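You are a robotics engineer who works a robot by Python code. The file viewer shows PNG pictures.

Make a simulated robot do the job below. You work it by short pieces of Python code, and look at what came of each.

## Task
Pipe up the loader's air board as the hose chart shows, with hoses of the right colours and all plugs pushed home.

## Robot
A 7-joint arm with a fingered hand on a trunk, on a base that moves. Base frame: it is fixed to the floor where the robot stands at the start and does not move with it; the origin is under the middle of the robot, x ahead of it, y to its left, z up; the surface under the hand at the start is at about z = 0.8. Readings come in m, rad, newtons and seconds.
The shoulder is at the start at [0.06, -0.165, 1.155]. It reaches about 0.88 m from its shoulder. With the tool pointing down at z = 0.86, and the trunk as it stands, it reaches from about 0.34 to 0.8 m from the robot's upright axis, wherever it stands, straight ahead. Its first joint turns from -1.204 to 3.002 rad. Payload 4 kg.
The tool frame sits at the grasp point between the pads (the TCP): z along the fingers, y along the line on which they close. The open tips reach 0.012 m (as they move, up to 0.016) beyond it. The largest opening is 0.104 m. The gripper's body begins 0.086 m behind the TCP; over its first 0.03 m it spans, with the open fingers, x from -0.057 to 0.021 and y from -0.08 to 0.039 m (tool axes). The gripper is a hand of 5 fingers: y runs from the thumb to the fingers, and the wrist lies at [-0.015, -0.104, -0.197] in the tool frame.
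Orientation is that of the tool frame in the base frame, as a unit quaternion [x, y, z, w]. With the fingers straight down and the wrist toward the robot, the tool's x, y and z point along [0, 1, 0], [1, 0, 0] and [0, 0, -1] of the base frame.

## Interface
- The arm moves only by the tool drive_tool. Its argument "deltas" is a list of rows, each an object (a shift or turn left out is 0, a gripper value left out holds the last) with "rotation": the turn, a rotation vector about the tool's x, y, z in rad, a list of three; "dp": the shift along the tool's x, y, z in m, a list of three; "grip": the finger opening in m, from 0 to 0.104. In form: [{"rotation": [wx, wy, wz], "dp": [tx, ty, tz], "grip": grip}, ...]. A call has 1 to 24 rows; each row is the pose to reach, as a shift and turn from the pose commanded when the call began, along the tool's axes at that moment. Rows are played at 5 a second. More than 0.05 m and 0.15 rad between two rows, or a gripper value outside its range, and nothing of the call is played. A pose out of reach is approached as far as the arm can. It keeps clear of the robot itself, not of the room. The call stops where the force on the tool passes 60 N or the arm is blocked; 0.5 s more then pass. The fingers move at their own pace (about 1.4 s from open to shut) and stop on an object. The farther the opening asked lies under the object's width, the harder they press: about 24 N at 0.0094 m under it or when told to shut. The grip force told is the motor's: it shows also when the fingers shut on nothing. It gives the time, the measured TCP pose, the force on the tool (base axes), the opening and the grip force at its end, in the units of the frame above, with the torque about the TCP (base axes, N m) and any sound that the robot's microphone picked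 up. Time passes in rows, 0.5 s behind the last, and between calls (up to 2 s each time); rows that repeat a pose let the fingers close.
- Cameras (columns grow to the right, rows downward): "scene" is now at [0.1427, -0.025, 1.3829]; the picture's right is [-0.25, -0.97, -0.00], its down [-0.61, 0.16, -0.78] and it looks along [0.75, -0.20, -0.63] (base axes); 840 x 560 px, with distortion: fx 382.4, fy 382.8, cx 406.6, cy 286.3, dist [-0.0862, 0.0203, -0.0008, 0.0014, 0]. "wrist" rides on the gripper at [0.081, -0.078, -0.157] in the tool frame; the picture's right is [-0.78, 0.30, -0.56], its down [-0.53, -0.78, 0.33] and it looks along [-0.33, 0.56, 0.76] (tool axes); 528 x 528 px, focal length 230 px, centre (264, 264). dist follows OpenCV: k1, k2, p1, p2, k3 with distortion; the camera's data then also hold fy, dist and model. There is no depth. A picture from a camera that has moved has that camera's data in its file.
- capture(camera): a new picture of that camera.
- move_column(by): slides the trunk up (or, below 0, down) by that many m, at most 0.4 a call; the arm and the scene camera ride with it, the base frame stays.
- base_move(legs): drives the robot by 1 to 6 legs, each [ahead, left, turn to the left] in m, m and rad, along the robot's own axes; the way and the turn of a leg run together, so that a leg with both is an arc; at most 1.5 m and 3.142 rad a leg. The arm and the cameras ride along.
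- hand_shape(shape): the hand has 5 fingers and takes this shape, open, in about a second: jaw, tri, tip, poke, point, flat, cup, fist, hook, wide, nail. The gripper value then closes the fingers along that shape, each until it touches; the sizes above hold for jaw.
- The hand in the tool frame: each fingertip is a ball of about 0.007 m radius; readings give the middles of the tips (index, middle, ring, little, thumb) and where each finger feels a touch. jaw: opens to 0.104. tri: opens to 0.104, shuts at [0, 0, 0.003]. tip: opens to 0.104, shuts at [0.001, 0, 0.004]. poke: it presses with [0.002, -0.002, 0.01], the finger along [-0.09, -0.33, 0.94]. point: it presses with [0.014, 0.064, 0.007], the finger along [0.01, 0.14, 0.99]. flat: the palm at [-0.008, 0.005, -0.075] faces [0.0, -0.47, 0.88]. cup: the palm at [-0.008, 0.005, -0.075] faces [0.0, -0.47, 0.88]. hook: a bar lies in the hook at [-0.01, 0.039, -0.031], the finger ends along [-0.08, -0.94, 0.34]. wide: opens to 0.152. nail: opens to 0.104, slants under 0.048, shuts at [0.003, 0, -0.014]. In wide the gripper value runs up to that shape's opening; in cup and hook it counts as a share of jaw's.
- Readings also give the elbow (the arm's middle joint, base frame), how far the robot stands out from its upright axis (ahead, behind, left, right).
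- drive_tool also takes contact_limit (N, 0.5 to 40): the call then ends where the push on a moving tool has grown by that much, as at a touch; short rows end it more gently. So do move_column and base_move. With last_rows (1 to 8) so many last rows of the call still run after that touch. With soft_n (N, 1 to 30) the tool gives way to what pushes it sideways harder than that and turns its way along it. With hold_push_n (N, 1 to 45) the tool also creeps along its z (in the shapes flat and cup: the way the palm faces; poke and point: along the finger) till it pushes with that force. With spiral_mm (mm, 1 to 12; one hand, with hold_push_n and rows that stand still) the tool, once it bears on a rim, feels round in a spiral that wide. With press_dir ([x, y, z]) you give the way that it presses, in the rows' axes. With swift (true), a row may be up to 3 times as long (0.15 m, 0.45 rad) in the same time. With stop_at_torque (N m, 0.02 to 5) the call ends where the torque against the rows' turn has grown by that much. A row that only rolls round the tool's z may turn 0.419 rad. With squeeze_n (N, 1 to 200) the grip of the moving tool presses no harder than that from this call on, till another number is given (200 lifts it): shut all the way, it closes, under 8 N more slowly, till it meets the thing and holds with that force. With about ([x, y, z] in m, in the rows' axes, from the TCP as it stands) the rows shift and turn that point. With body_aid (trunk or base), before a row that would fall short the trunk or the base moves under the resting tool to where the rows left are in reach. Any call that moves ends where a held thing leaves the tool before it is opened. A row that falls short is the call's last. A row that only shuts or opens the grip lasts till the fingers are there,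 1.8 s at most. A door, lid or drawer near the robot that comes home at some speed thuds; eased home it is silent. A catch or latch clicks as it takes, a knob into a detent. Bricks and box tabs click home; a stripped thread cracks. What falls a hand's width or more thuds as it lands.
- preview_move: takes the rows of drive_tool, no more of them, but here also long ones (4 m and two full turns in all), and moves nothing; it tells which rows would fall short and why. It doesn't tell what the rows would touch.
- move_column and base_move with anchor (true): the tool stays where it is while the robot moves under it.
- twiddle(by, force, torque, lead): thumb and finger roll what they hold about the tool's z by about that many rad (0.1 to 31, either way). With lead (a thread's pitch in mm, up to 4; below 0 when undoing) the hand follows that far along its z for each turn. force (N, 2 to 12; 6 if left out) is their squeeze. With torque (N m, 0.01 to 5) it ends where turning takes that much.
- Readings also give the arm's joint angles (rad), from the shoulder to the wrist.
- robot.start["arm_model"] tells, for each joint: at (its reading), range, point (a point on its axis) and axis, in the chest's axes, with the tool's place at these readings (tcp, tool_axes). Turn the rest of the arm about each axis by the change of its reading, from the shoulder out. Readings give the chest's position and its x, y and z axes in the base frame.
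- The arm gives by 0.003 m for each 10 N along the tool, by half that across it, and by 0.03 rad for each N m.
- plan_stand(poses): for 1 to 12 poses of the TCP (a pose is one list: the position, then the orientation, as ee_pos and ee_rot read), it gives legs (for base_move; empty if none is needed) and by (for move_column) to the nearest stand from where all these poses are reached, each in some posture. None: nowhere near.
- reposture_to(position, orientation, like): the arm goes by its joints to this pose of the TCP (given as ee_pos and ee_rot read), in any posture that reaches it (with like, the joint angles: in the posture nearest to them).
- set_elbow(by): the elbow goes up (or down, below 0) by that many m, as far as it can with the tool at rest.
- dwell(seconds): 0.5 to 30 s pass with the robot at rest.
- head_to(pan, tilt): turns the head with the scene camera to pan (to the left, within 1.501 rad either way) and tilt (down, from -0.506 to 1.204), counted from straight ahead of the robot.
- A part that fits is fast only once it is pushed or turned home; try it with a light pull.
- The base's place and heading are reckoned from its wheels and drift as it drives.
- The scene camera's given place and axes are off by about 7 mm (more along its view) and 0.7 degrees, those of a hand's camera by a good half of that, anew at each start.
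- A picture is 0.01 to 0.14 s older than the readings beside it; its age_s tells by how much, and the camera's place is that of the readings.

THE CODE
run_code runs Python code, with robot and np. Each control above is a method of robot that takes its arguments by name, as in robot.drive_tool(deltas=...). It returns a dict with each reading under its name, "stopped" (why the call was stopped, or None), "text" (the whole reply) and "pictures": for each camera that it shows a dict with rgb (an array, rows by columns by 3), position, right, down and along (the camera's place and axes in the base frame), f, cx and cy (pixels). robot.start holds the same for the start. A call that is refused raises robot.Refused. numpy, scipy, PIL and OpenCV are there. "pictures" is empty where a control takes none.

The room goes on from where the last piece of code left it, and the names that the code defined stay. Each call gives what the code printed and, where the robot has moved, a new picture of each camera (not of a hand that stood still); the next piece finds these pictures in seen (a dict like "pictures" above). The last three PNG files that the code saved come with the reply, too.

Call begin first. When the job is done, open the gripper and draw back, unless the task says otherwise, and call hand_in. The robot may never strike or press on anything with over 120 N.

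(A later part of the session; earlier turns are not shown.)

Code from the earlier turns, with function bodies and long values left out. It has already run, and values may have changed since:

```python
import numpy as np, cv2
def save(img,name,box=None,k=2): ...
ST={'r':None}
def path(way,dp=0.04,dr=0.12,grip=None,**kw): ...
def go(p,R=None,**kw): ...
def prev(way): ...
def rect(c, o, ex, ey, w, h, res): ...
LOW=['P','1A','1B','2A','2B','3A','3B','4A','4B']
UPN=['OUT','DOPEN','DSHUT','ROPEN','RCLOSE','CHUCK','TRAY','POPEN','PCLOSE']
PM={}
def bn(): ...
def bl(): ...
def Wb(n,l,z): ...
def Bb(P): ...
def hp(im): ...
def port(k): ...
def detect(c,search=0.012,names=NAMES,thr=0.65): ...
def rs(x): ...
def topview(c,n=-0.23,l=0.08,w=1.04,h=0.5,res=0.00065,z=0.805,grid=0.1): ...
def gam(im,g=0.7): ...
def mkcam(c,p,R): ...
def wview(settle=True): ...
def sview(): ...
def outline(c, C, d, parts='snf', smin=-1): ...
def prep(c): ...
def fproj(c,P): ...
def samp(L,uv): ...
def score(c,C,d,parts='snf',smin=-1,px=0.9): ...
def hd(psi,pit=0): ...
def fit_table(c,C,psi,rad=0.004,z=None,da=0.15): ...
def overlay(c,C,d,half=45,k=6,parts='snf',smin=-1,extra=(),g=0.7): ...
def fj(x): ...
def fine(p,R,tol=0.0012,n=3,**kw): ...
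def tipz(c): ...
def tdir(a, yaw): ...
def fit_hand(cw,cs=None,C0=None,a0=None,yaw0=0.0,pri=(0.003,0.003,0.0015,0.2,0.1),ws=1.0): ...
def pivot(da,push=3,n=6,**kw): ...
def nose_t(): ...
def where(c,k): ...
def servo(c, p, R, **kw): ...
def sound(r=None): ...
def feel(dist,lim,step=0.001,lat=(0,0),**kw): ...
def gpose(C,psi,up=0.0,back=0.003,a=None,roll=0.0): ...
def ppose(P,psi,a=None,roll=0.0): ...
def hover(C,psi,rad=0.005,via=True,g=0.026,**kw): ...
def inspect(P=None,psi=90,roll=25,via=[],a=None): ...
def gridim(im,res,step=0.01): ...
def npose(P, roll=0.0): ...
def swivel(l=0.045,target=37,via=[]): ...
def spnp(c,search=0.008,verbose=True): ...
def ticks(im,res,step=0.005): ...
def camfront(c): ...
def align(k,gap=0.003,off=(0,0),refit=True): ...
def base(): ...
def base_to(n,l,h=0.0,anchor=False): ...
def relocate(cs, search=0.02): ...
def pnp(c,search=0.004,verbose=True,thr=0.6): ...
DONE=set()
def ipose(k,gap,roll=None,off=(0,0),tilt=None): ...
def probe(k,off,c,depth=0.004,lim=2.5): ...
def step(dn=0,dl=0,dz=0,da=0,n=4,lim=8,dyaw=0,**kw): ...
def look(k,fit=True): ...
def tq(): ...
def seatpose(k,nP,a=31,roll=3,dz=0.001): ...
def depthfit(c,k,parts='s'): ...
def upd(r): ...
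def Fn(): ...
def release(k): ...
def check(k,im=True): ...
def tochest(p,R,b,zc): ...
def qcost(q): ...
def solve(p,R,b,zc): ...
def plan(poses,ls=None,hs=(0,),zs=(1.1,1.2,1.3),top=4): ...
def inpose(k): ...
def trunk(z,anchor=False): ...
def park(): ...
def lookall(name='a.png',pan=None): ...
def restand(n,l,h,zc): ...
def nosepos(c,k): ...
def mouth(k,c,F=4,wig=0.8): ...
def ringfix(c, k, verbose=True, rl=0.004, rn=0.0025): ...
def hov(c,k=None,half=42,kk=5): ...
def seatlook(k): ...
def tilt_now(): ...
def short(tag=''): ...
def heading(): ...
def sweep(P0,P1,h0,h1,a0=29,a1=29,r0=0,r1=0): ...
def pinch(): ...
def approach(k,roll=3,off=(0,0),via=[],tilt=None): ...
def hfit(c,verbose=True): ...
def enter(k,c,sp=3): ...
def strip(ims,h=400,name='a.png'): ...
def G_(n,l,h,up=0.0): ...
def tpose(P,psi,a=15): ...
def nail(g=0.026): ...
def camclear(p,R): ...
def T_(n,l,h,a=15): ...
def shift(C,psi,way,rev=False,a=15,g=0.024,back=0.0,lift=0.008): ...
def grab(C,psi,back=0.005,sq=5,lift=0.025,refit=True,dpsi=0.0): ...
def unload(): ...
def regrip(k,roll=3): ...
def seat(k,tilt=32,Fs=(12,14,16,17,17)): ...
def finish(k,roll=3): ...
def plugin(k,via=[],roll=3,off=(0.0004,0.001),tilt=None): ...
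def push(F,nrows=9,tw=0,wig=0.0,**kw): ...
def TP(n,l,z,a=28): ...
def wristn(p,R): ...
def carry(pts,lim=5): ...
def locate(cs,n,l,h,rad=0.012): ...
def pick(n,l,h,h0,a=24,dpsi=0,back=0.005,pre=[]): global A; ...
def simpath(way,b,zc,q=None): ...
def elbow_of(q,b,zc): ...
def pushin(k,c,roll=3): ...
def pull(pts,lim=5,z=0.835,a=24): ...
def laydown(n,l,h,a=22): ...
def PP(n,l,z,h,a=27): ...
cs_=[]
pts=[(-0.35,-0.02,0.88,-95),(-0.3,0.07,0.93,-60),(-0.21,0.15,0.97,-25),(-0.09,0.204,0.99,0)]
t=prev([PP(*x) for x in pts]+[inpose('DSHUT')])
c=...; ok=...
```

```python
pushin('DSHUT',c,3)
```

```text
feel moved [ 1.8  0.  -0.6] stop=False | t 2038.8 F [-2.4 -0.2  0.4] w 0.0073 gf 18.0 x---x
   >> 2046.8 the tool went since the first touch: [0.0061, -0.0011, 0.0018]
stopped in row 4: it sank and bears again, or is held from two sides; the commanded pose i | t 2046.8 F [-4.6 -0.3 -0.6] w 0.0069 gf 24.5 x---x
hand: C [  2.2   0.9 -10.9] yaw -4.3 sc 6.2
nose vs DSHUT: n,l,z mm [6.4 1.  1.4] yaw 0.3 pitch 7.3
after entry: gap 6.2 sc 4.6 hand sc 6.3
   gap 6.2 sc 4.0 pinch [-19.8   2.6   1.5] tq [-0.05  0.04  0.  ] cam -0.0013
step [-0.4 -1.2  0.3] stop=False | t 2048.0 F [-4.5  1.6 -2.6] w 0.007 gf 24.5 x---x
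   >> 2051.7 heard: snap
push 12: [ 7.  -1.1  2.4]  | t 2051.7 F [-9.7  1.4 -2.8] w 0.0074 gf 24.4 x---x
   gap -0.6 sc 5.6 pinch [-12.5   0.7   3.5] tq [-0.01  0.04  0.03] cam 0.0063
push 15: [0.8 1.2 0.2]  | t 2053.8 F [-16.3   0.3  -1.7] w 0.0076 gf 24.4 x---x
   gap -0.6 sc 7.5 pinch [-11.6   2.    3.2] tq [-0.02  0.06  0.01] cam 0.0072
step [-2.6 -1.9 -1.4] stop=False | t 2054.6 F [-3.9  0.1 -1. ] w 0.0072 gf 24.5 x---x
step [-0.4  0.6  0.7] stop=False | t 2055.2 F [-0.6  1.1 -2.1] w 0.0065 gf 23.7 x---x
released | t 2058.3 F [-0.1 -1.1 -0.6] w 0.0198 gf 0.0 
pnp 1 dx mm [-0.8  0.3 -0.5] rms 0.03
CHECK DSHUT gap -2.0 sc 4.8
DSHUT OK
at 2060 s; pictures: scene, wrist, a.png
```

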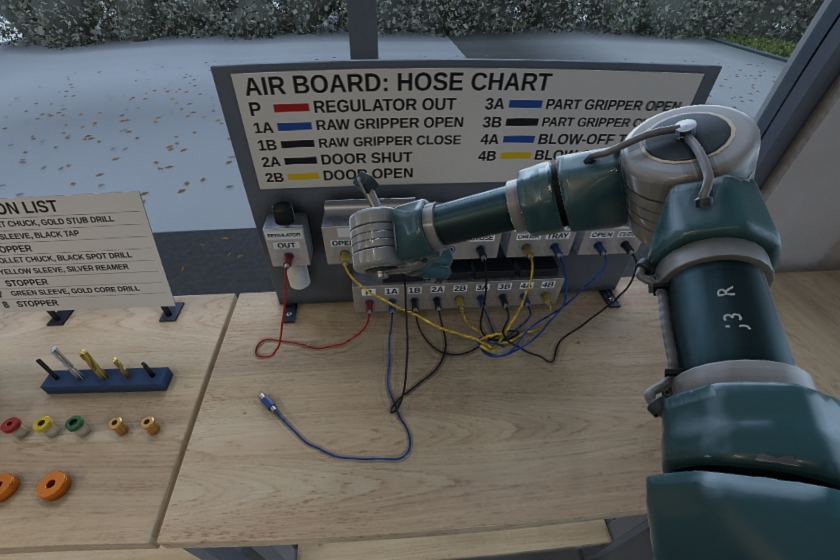

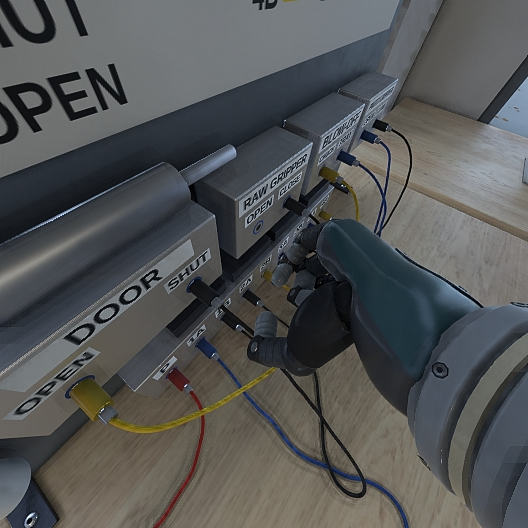

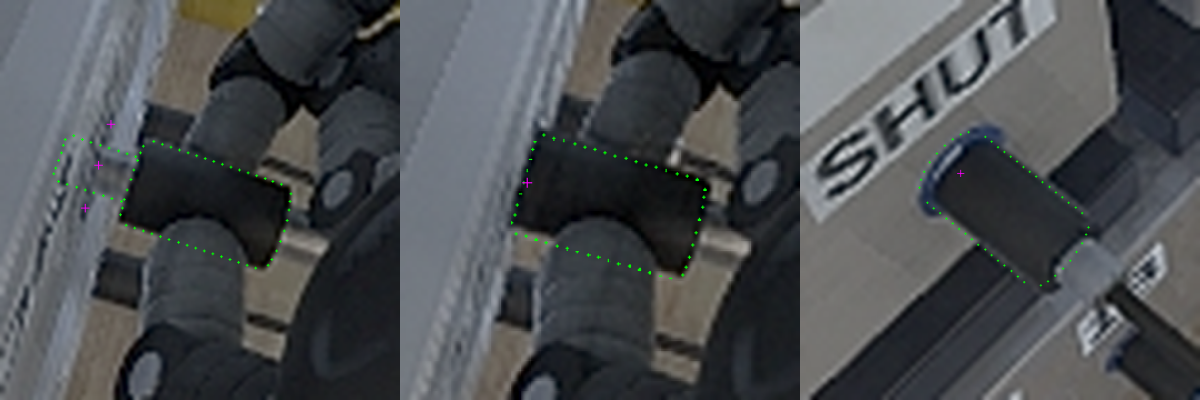

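```python
path([PP(-0.2,0.2,1.04,20),PP(-0.24,0.36,0.98,30)])
ok=pick(-0.213,0.47,41,30,back=0.005);print(ok,ST['r']['joint angles'])
```

```text
spnp: too few
plug [-0.215  0.468] 49.1 5.9
every row is in reach [[-0.352, 0.467, 1.037]]
fit [-0.2136  0.4692  0.807 ] 43.4 6.8
fit [-0.2146  0.4712  0.807 ] 43.7 7.6
down | t 2073.1 F [ 0.4 -0.4  3. ] w 0.027 gf 0.1 ----x
lift (tips z 0.8090) | t 2077.5 F [-0.1  0.1 -0.3] w 0.0092 gf 5.7 x---x
hand: C [ 5.4  0.1 -9.6] yaw -3.6 sc 7.8
True [1.321, -0.01, -1.939, 1.395, -2.424, 1.583, -0.321]
at 2078 s; pictures: scene, wrist, a.png
```

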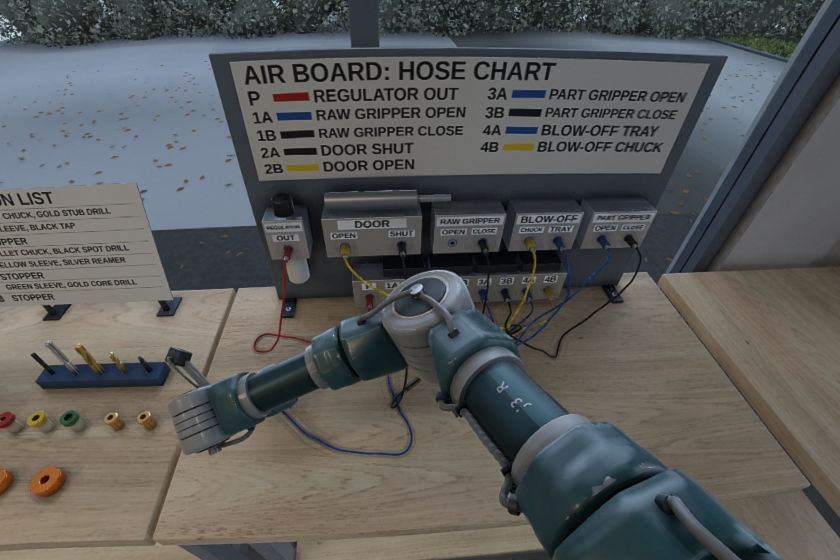

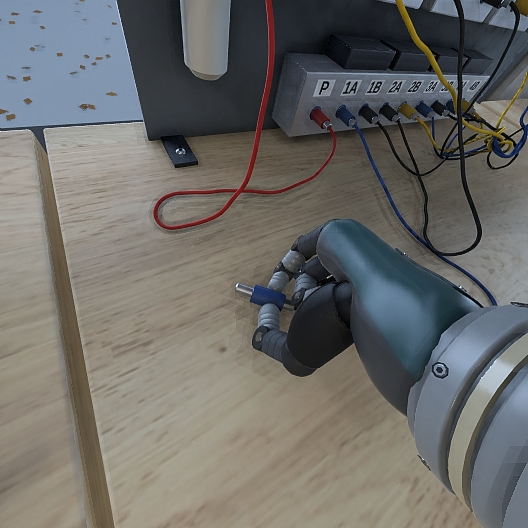

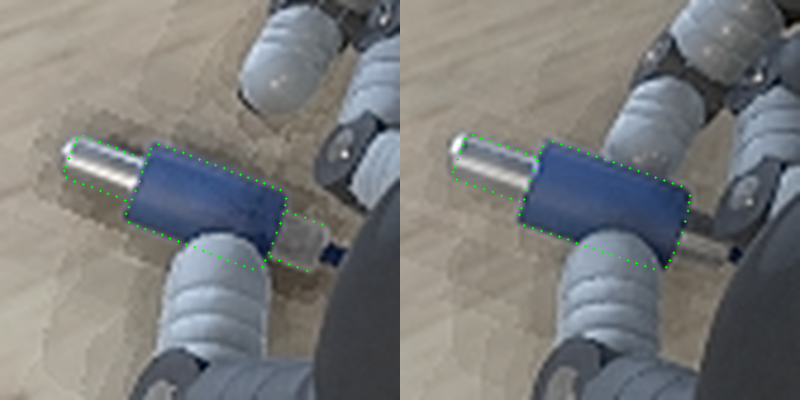

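```python
upd(robot.drive_tool(deltas=[{'grip':0.0}]*2,squeeze_n=24))
pts=[(-0.24,0.42,0.90,35),(-0.26,0.29,0.96,20),(-0.24,0.15,0.98,8),(-0.17,0.10,0.99,0),(-0.09,0.104,0.99,0)]
t=prev([PP(*x) for x in pts]+[inpose('ROPEN')]);print(t.split('\n')[0],[wristn(*PP(*x)).tolist() for x in pts])
if t.startswith('every'):
    ok=carry(pts,lim=3.5);print(ok,ST['r']['joint angles'])
    if ok:
        c,ims=approach('ROPEN',5,(0.0004,0.0005),[],None);short('appr');print(ST['r']['joint angles']);strip(ims,450,'a.png')
```

```text
every row is in reach [[-0.38, 0.448, 1.055], [-0.388, 0.353, 1.115], [-0.352, 0.238, 1.135], [-0.269, 0.203, 1.145], [-0.189, 0.207, 1.145]]
at -0.24,0.42,0.9,35 | t 2079.6 F [-0.4  0.5  0. ] w 0.0072 gf 10.6 x---x
at -0.26,0.29,0.96,20 | t 2081.3 F [-0.1  0.9 -0.1] w 0.0072 gf 10.6 x---x
at -0.24,0.15,0.98,8 | t 2083.2 F [ 0.3 -0.1  0.2] w 0.0072 gf 10.6 x---x
at -0.17,0.1,0.99,0 | t 2085.1 F [-0.5 -0.9  0.5] w 0.0072 gf 10.9 x---x
at -0.09,0.104,0.99,0 | t 2086.5 F [ 0.2  1.  -0.2] w 0.0072 gf 10.4 x---x
True [1.772, 0.698, -2.115, 1.667, -2.068, 1.634, -0.154]
pnp 1 dx mm [-0.3  0.2 -0.1] rms 0.01
hand: C [ 6.  -0.3 -9.4] yaw -4.1 sc 7.3
nose vs ROPEN: n,l,z mm [-34.7   2.2  -1.3] yaw 0.2 pitch 5.8
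ring score 0.166 dl,dn -0.6 -0.3
nose vs ROPEN: n,l,z mm [-14.1  -1.9   0.5] yaw -4.4 pitch 5.9
ring score 0.121 dl,dn -0.2 1.2
nose vs ROPEN: n,l,z mm [-5.4  0.8  1. ] yaw -0.5 pitch 5.6
cam front -0.0168
appr | t 2091.4 F [-0.2  0.2 -0.3] w 0.0079 gf 9.3 x---x
[1.747, 0.653, -2.089, 1.442, -2.014, 1.511, -0.278]
at 2091 s; pictures: scene, wrist, a.png
```

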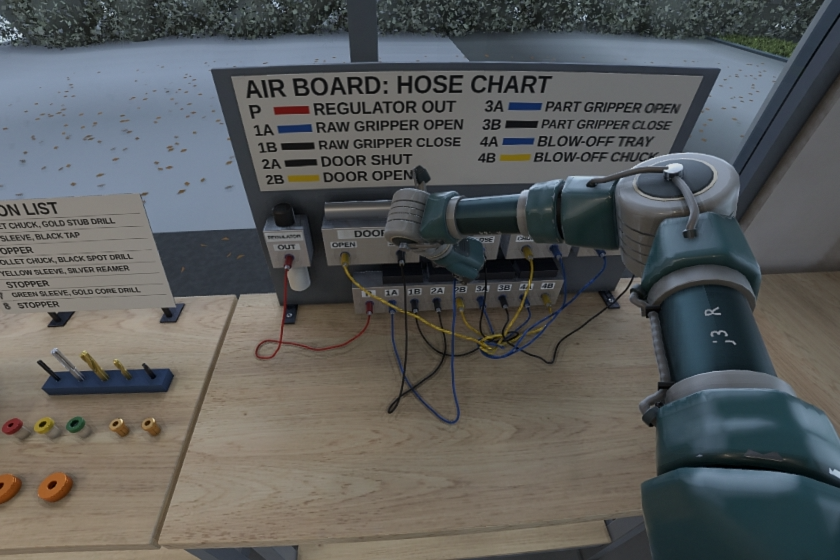

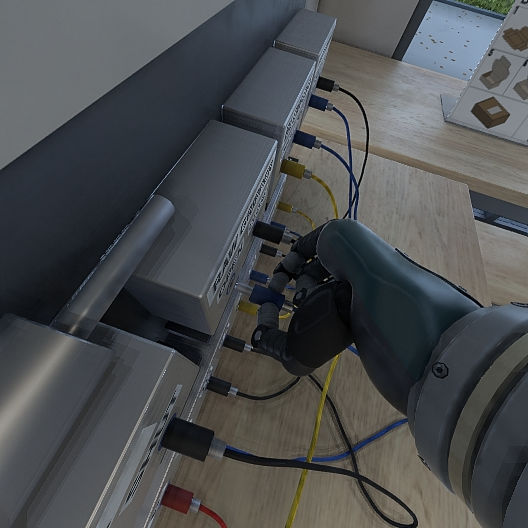

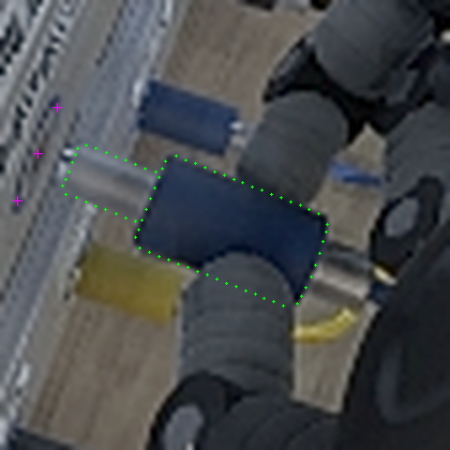

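```python
pushin('ROPEN',c,5)
```

```text
feel moved [ 4.  -1.3 -0.1] stop=False | t 2092.9 F [-0.5 -0.5 -0.3] w 0.0078 gf 10.9 x---x
   >> 2101.8 the tool went since the first touch: [0.0062, 0.0001, -0.0001]
stopped in row 4: it sank and bears again, or is held from two sides; the commanded pose i | t 2101.8 F [-4.9  0.5 -0.3] w 0.0068 gf 23.9 x---x
hand: C [ 5.1  0.6 -9.8] yaw -1.8 sc 6.6
nose vs ROPEN: n,l,z mm [7.3 0.4 2.4] yaw 1.5 pitch 10.1
after entry: gap 5.8 sc 7.2 hand sc 6.7
   gap 5.8 sc 7.1 pinch [-22.1   1.    0.9] tq [-0.02  0.02 -0.02] cam -0.0173
step [-0.4 -0.5 -0.2] stop=False | t 2102.8 F [-2.6  0.2 -1.8] w 0.007 gf 23.7 x---x
   >> 2106.3 heard: snap
push 12: [ 6.3 -1.2  1.7]  | t 2106.3 F [-10.1   0.5  -1.4] w 0.0072 gf 24.1 x---x
   gap 1.0 sc 4.0 pinch [-15.8  -0.7   2.8] tq [-0.03  0.07 -0.04] cam -0.011
push 15: [0.8 1.  0.8]  | t 2108.3 F [-14.7   0.1  -1.4] w 0.0077 gf 23.6 x---x
   gap 0.4 sc 6.9 pinch [-14.8   0.6   3.3] tq [-0.    0.06 -0.1 ] cam -0.0103
step [-2.4 -0.9  0.1] stop=False | t 2109.2 F [-1.6 -1.2 -2. ] w 0.0072 gf 24.1 x---x
released | t 2112.4 F [ 0.2  1.  -0.2] w 0.0191 gf 0.0 
pnp: no ports
CHECK ROPEN gap -1.8 sc 5.9
ROPEN OK
at 2114 s; pictures: scene, wrist, a.png
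```

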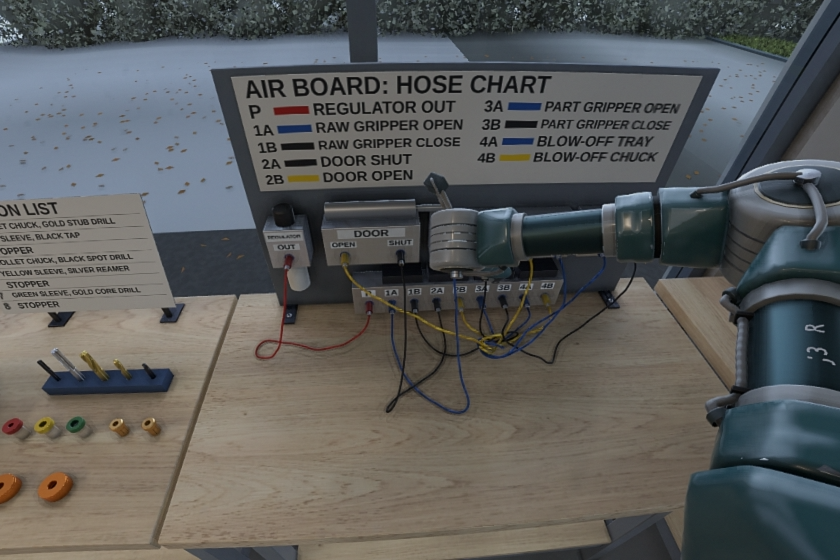

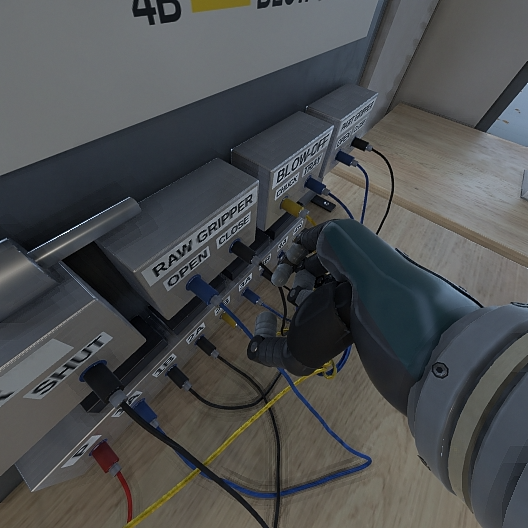

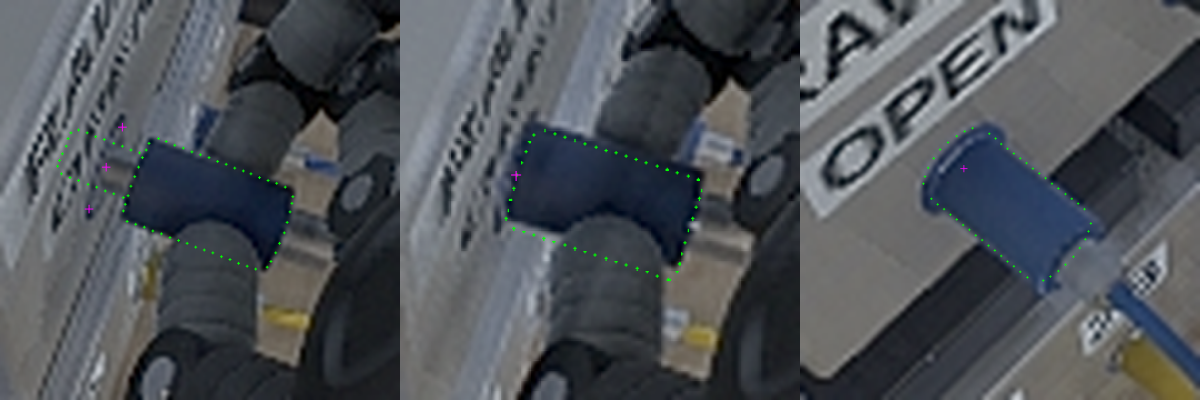

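```python
views=[]
go(*PP(-0.1,0.09,1.06,10))
ls=[-0.27,-0.19,-0.11,-0.03,0.05,0.13,0.21,0.29]
t=prev([PP(-0.075,l,1.05,5) for l in ls]);print(t.split('\n')[0])
for l in ls:
    if not go(*PP(-0.075,l,1.05,5),dp=0.03,contact_limit=None) if False else not go(*PP(-0.075,l,1.05,5),dp=0.03):break
    views.append(wview())
def crop(c,k,w=0.075):
    P=port(k)-0.016*bn();uv=fproj(c,P[None])[0];d=np.linalg.norm(P-c['position'])
    # virtual camera looking at the plug, board normal pointing down in the crop
    z=(P-c['position'])/d;y=-bn()-z*(-bn()@z);y/=np.linalg.norm(y);x=np.cross(y,z)
    return rect(c,P,x,y,w*0.6,w*0.8,w/330)
def best(k,dl):
    return min(views,key=lambda c:abs(Bb(c['position'])[1]-PM[k][1]-dl))
for row,name,dl in ((UPN,'a.png',0.03),(LOW,'b.png',0.07)):
    ims=[]
    for k in row:
        im=np.ascontiguousarray(gam(crop(best(k,dl),k))).astype(np.uint8).copy();cv2.putText(im,k,(4,255),0,0.6,(255,0,255),2);ims.append(im)
    save(np.hstack(ims),name,k=1)
```

```text
every row is in reach
at 2131 s; pictures: scene, wrist, a.png, b.png
```

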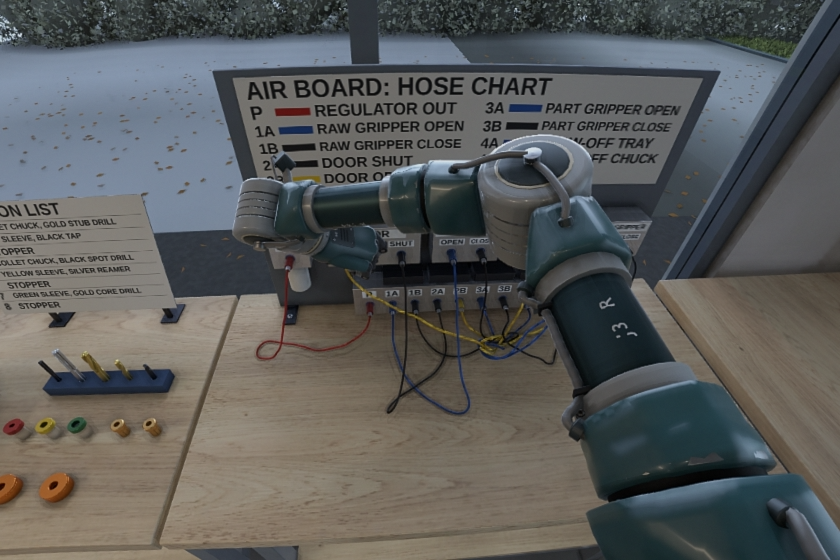

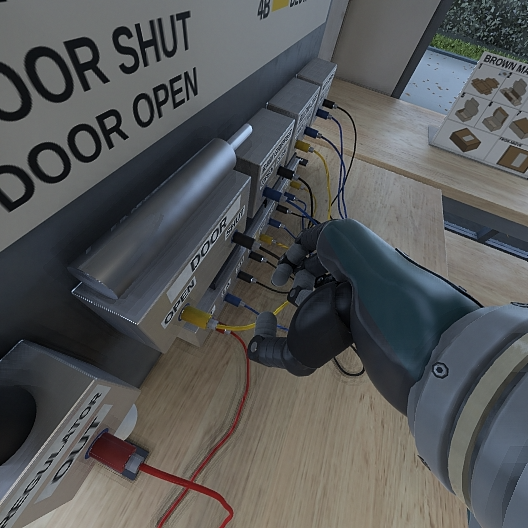

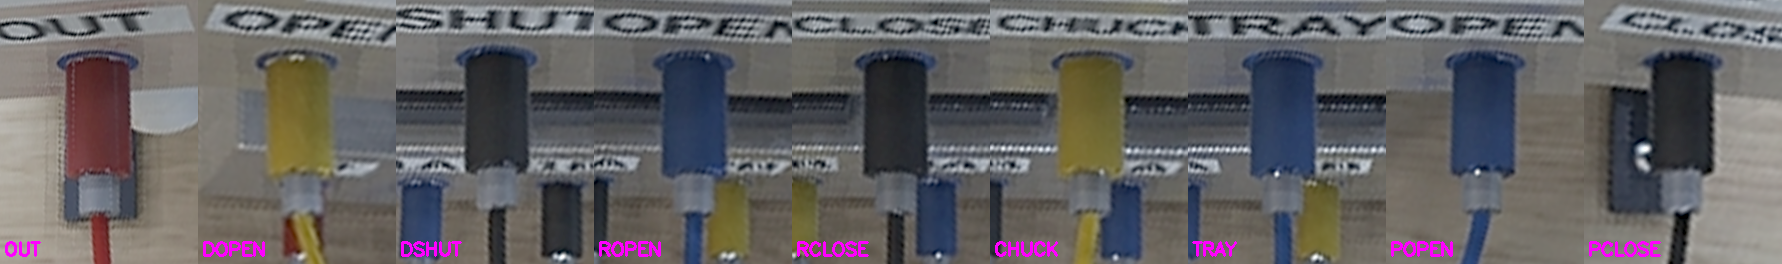

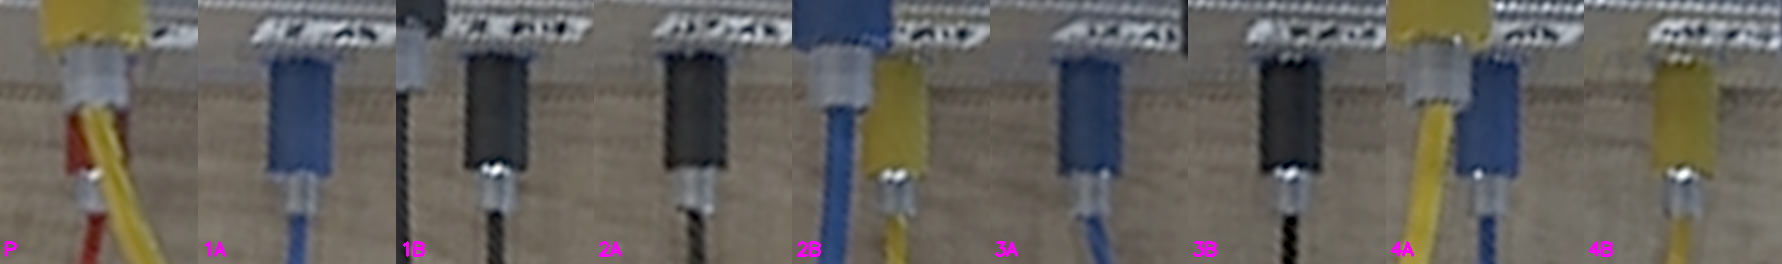

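```python
path([PP(-0.2,0.22,1.08,10),PP(-0.27,-0.15,1.08,10)])
upd(robot.drive_tool(deltas=[{'grip':0.07}]))
b=base();base_to(b[0]-0.08,b[1],b[2])
r=upd(robot.dwell(seconds=5));print(r['text'][:420]);print(Bb(pinch()))
cs=sview();save(gam(cs['rgb'][40:440,190:720]),'a.png',k=3)
print(sorted(DONE),len(DONE))
```

```text
base [-0.8199  0.2279  0.2432] None
t: 2141.8
ee_pos: [0.5017, -0.2871, 1.0648]
ee_rot: [0.972, -0.034, 0.232, 0.007]
ft_force: [0.3, -0.2, 1.2]
mean force: [-0.02, -0.03, -0.02]
torque: [0.02, 0.03, 0.03]
gripper_width: 0.0699
grip_force: 0.1
shape: nail
fingertips: [[0.0008, 0.0416, 0.0028], [-0.0094, -0.0044, -0.0466], [-0.0257, -0.0075, -0.055], [-0.0364, -0.008, -0.062], [-0.0002, -0.043, 0.0015]]
joint angles: [2.086, 1.915, -1.946, 2.342, -2.402
[-0.3531 -0.155   1.0788]
['1A', '1B', '2A', '2B', '3A', '3B', '4A', '4B', 'CHUCK', 'DOPEN', 'DSHUT', 'OUT', 'P', 'PCLOSE', 'POPEN', 'RCLOSE', 'ROPEN', 'TRAY'] 18
at 2142 s; pictures: scene, wrist, a.png
```

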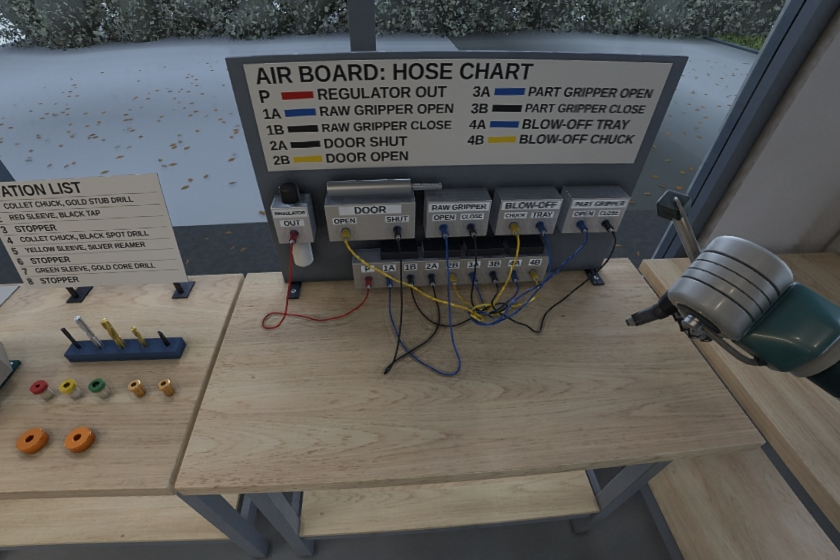

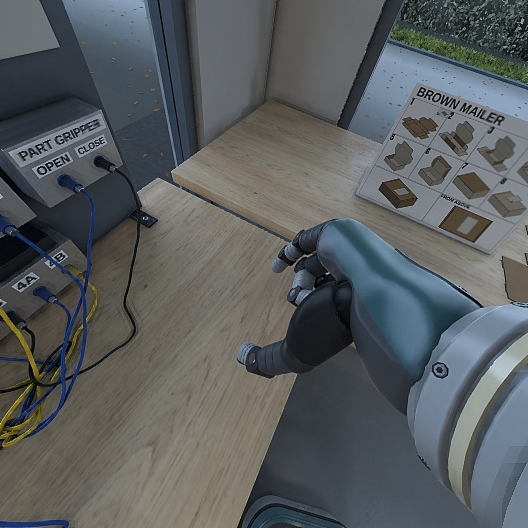

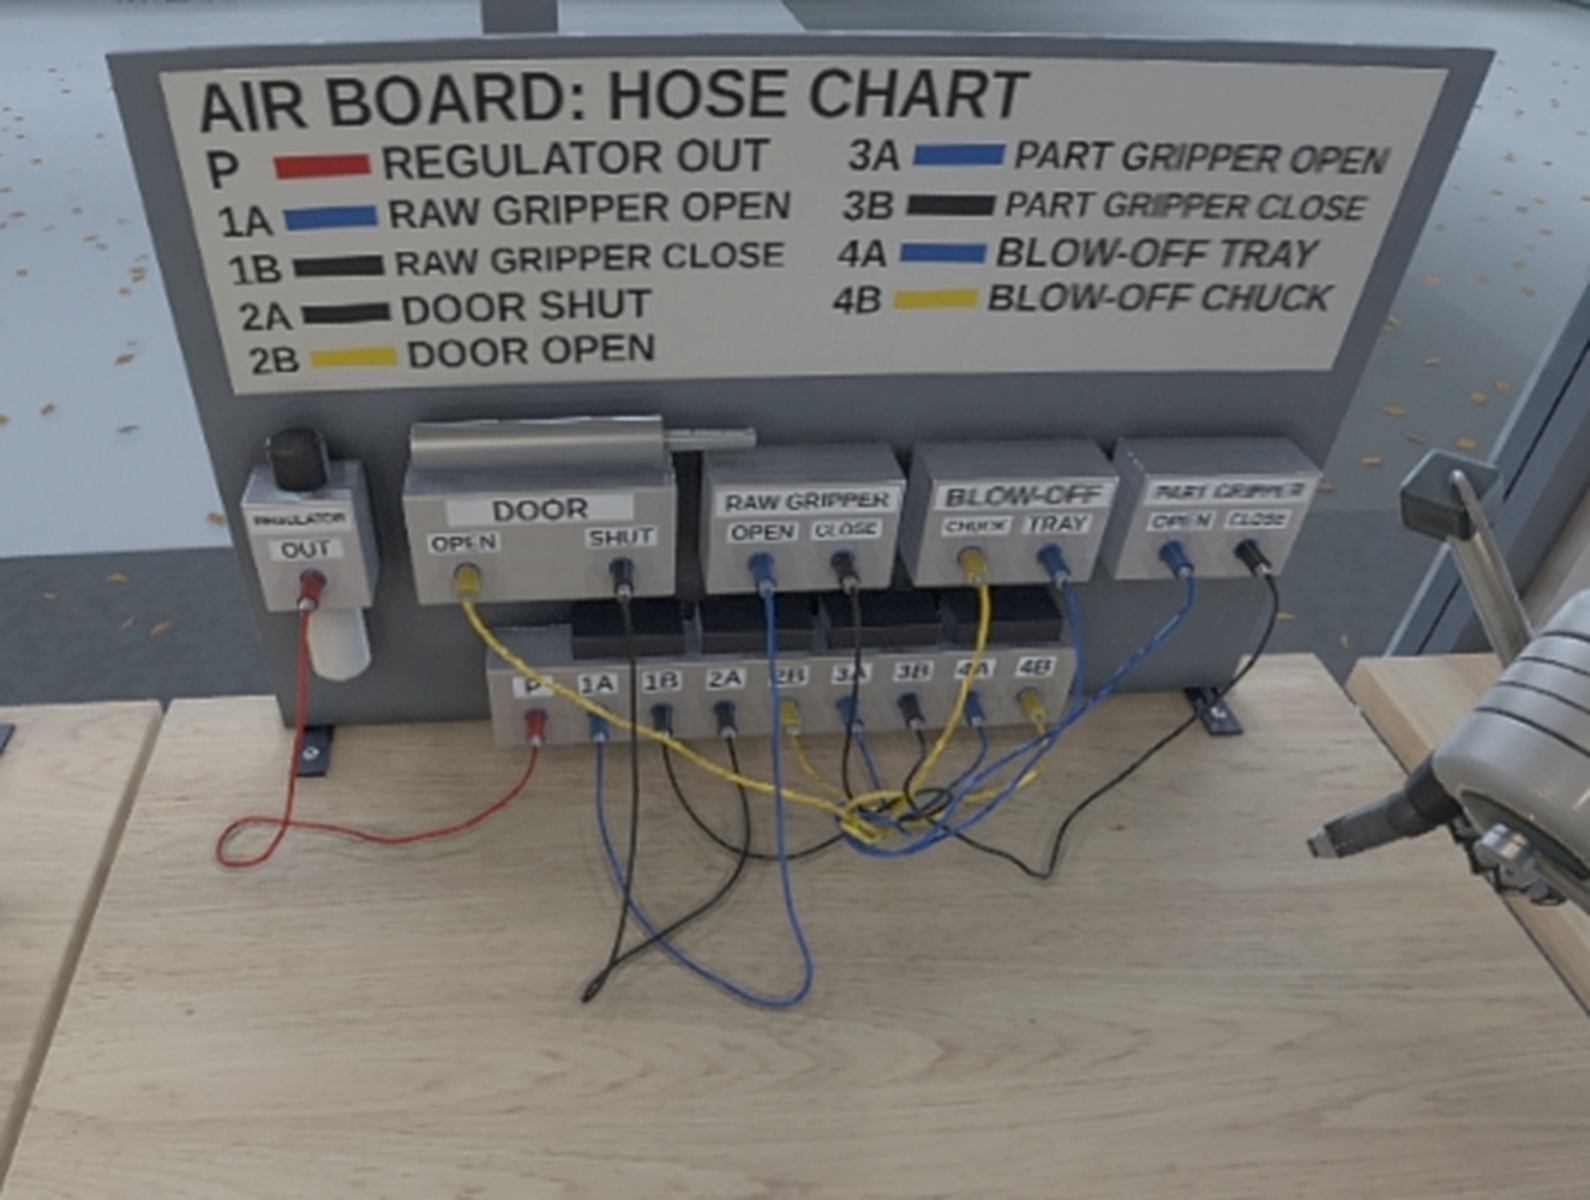

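Request:
hand_in()

```text
Handed in.
```

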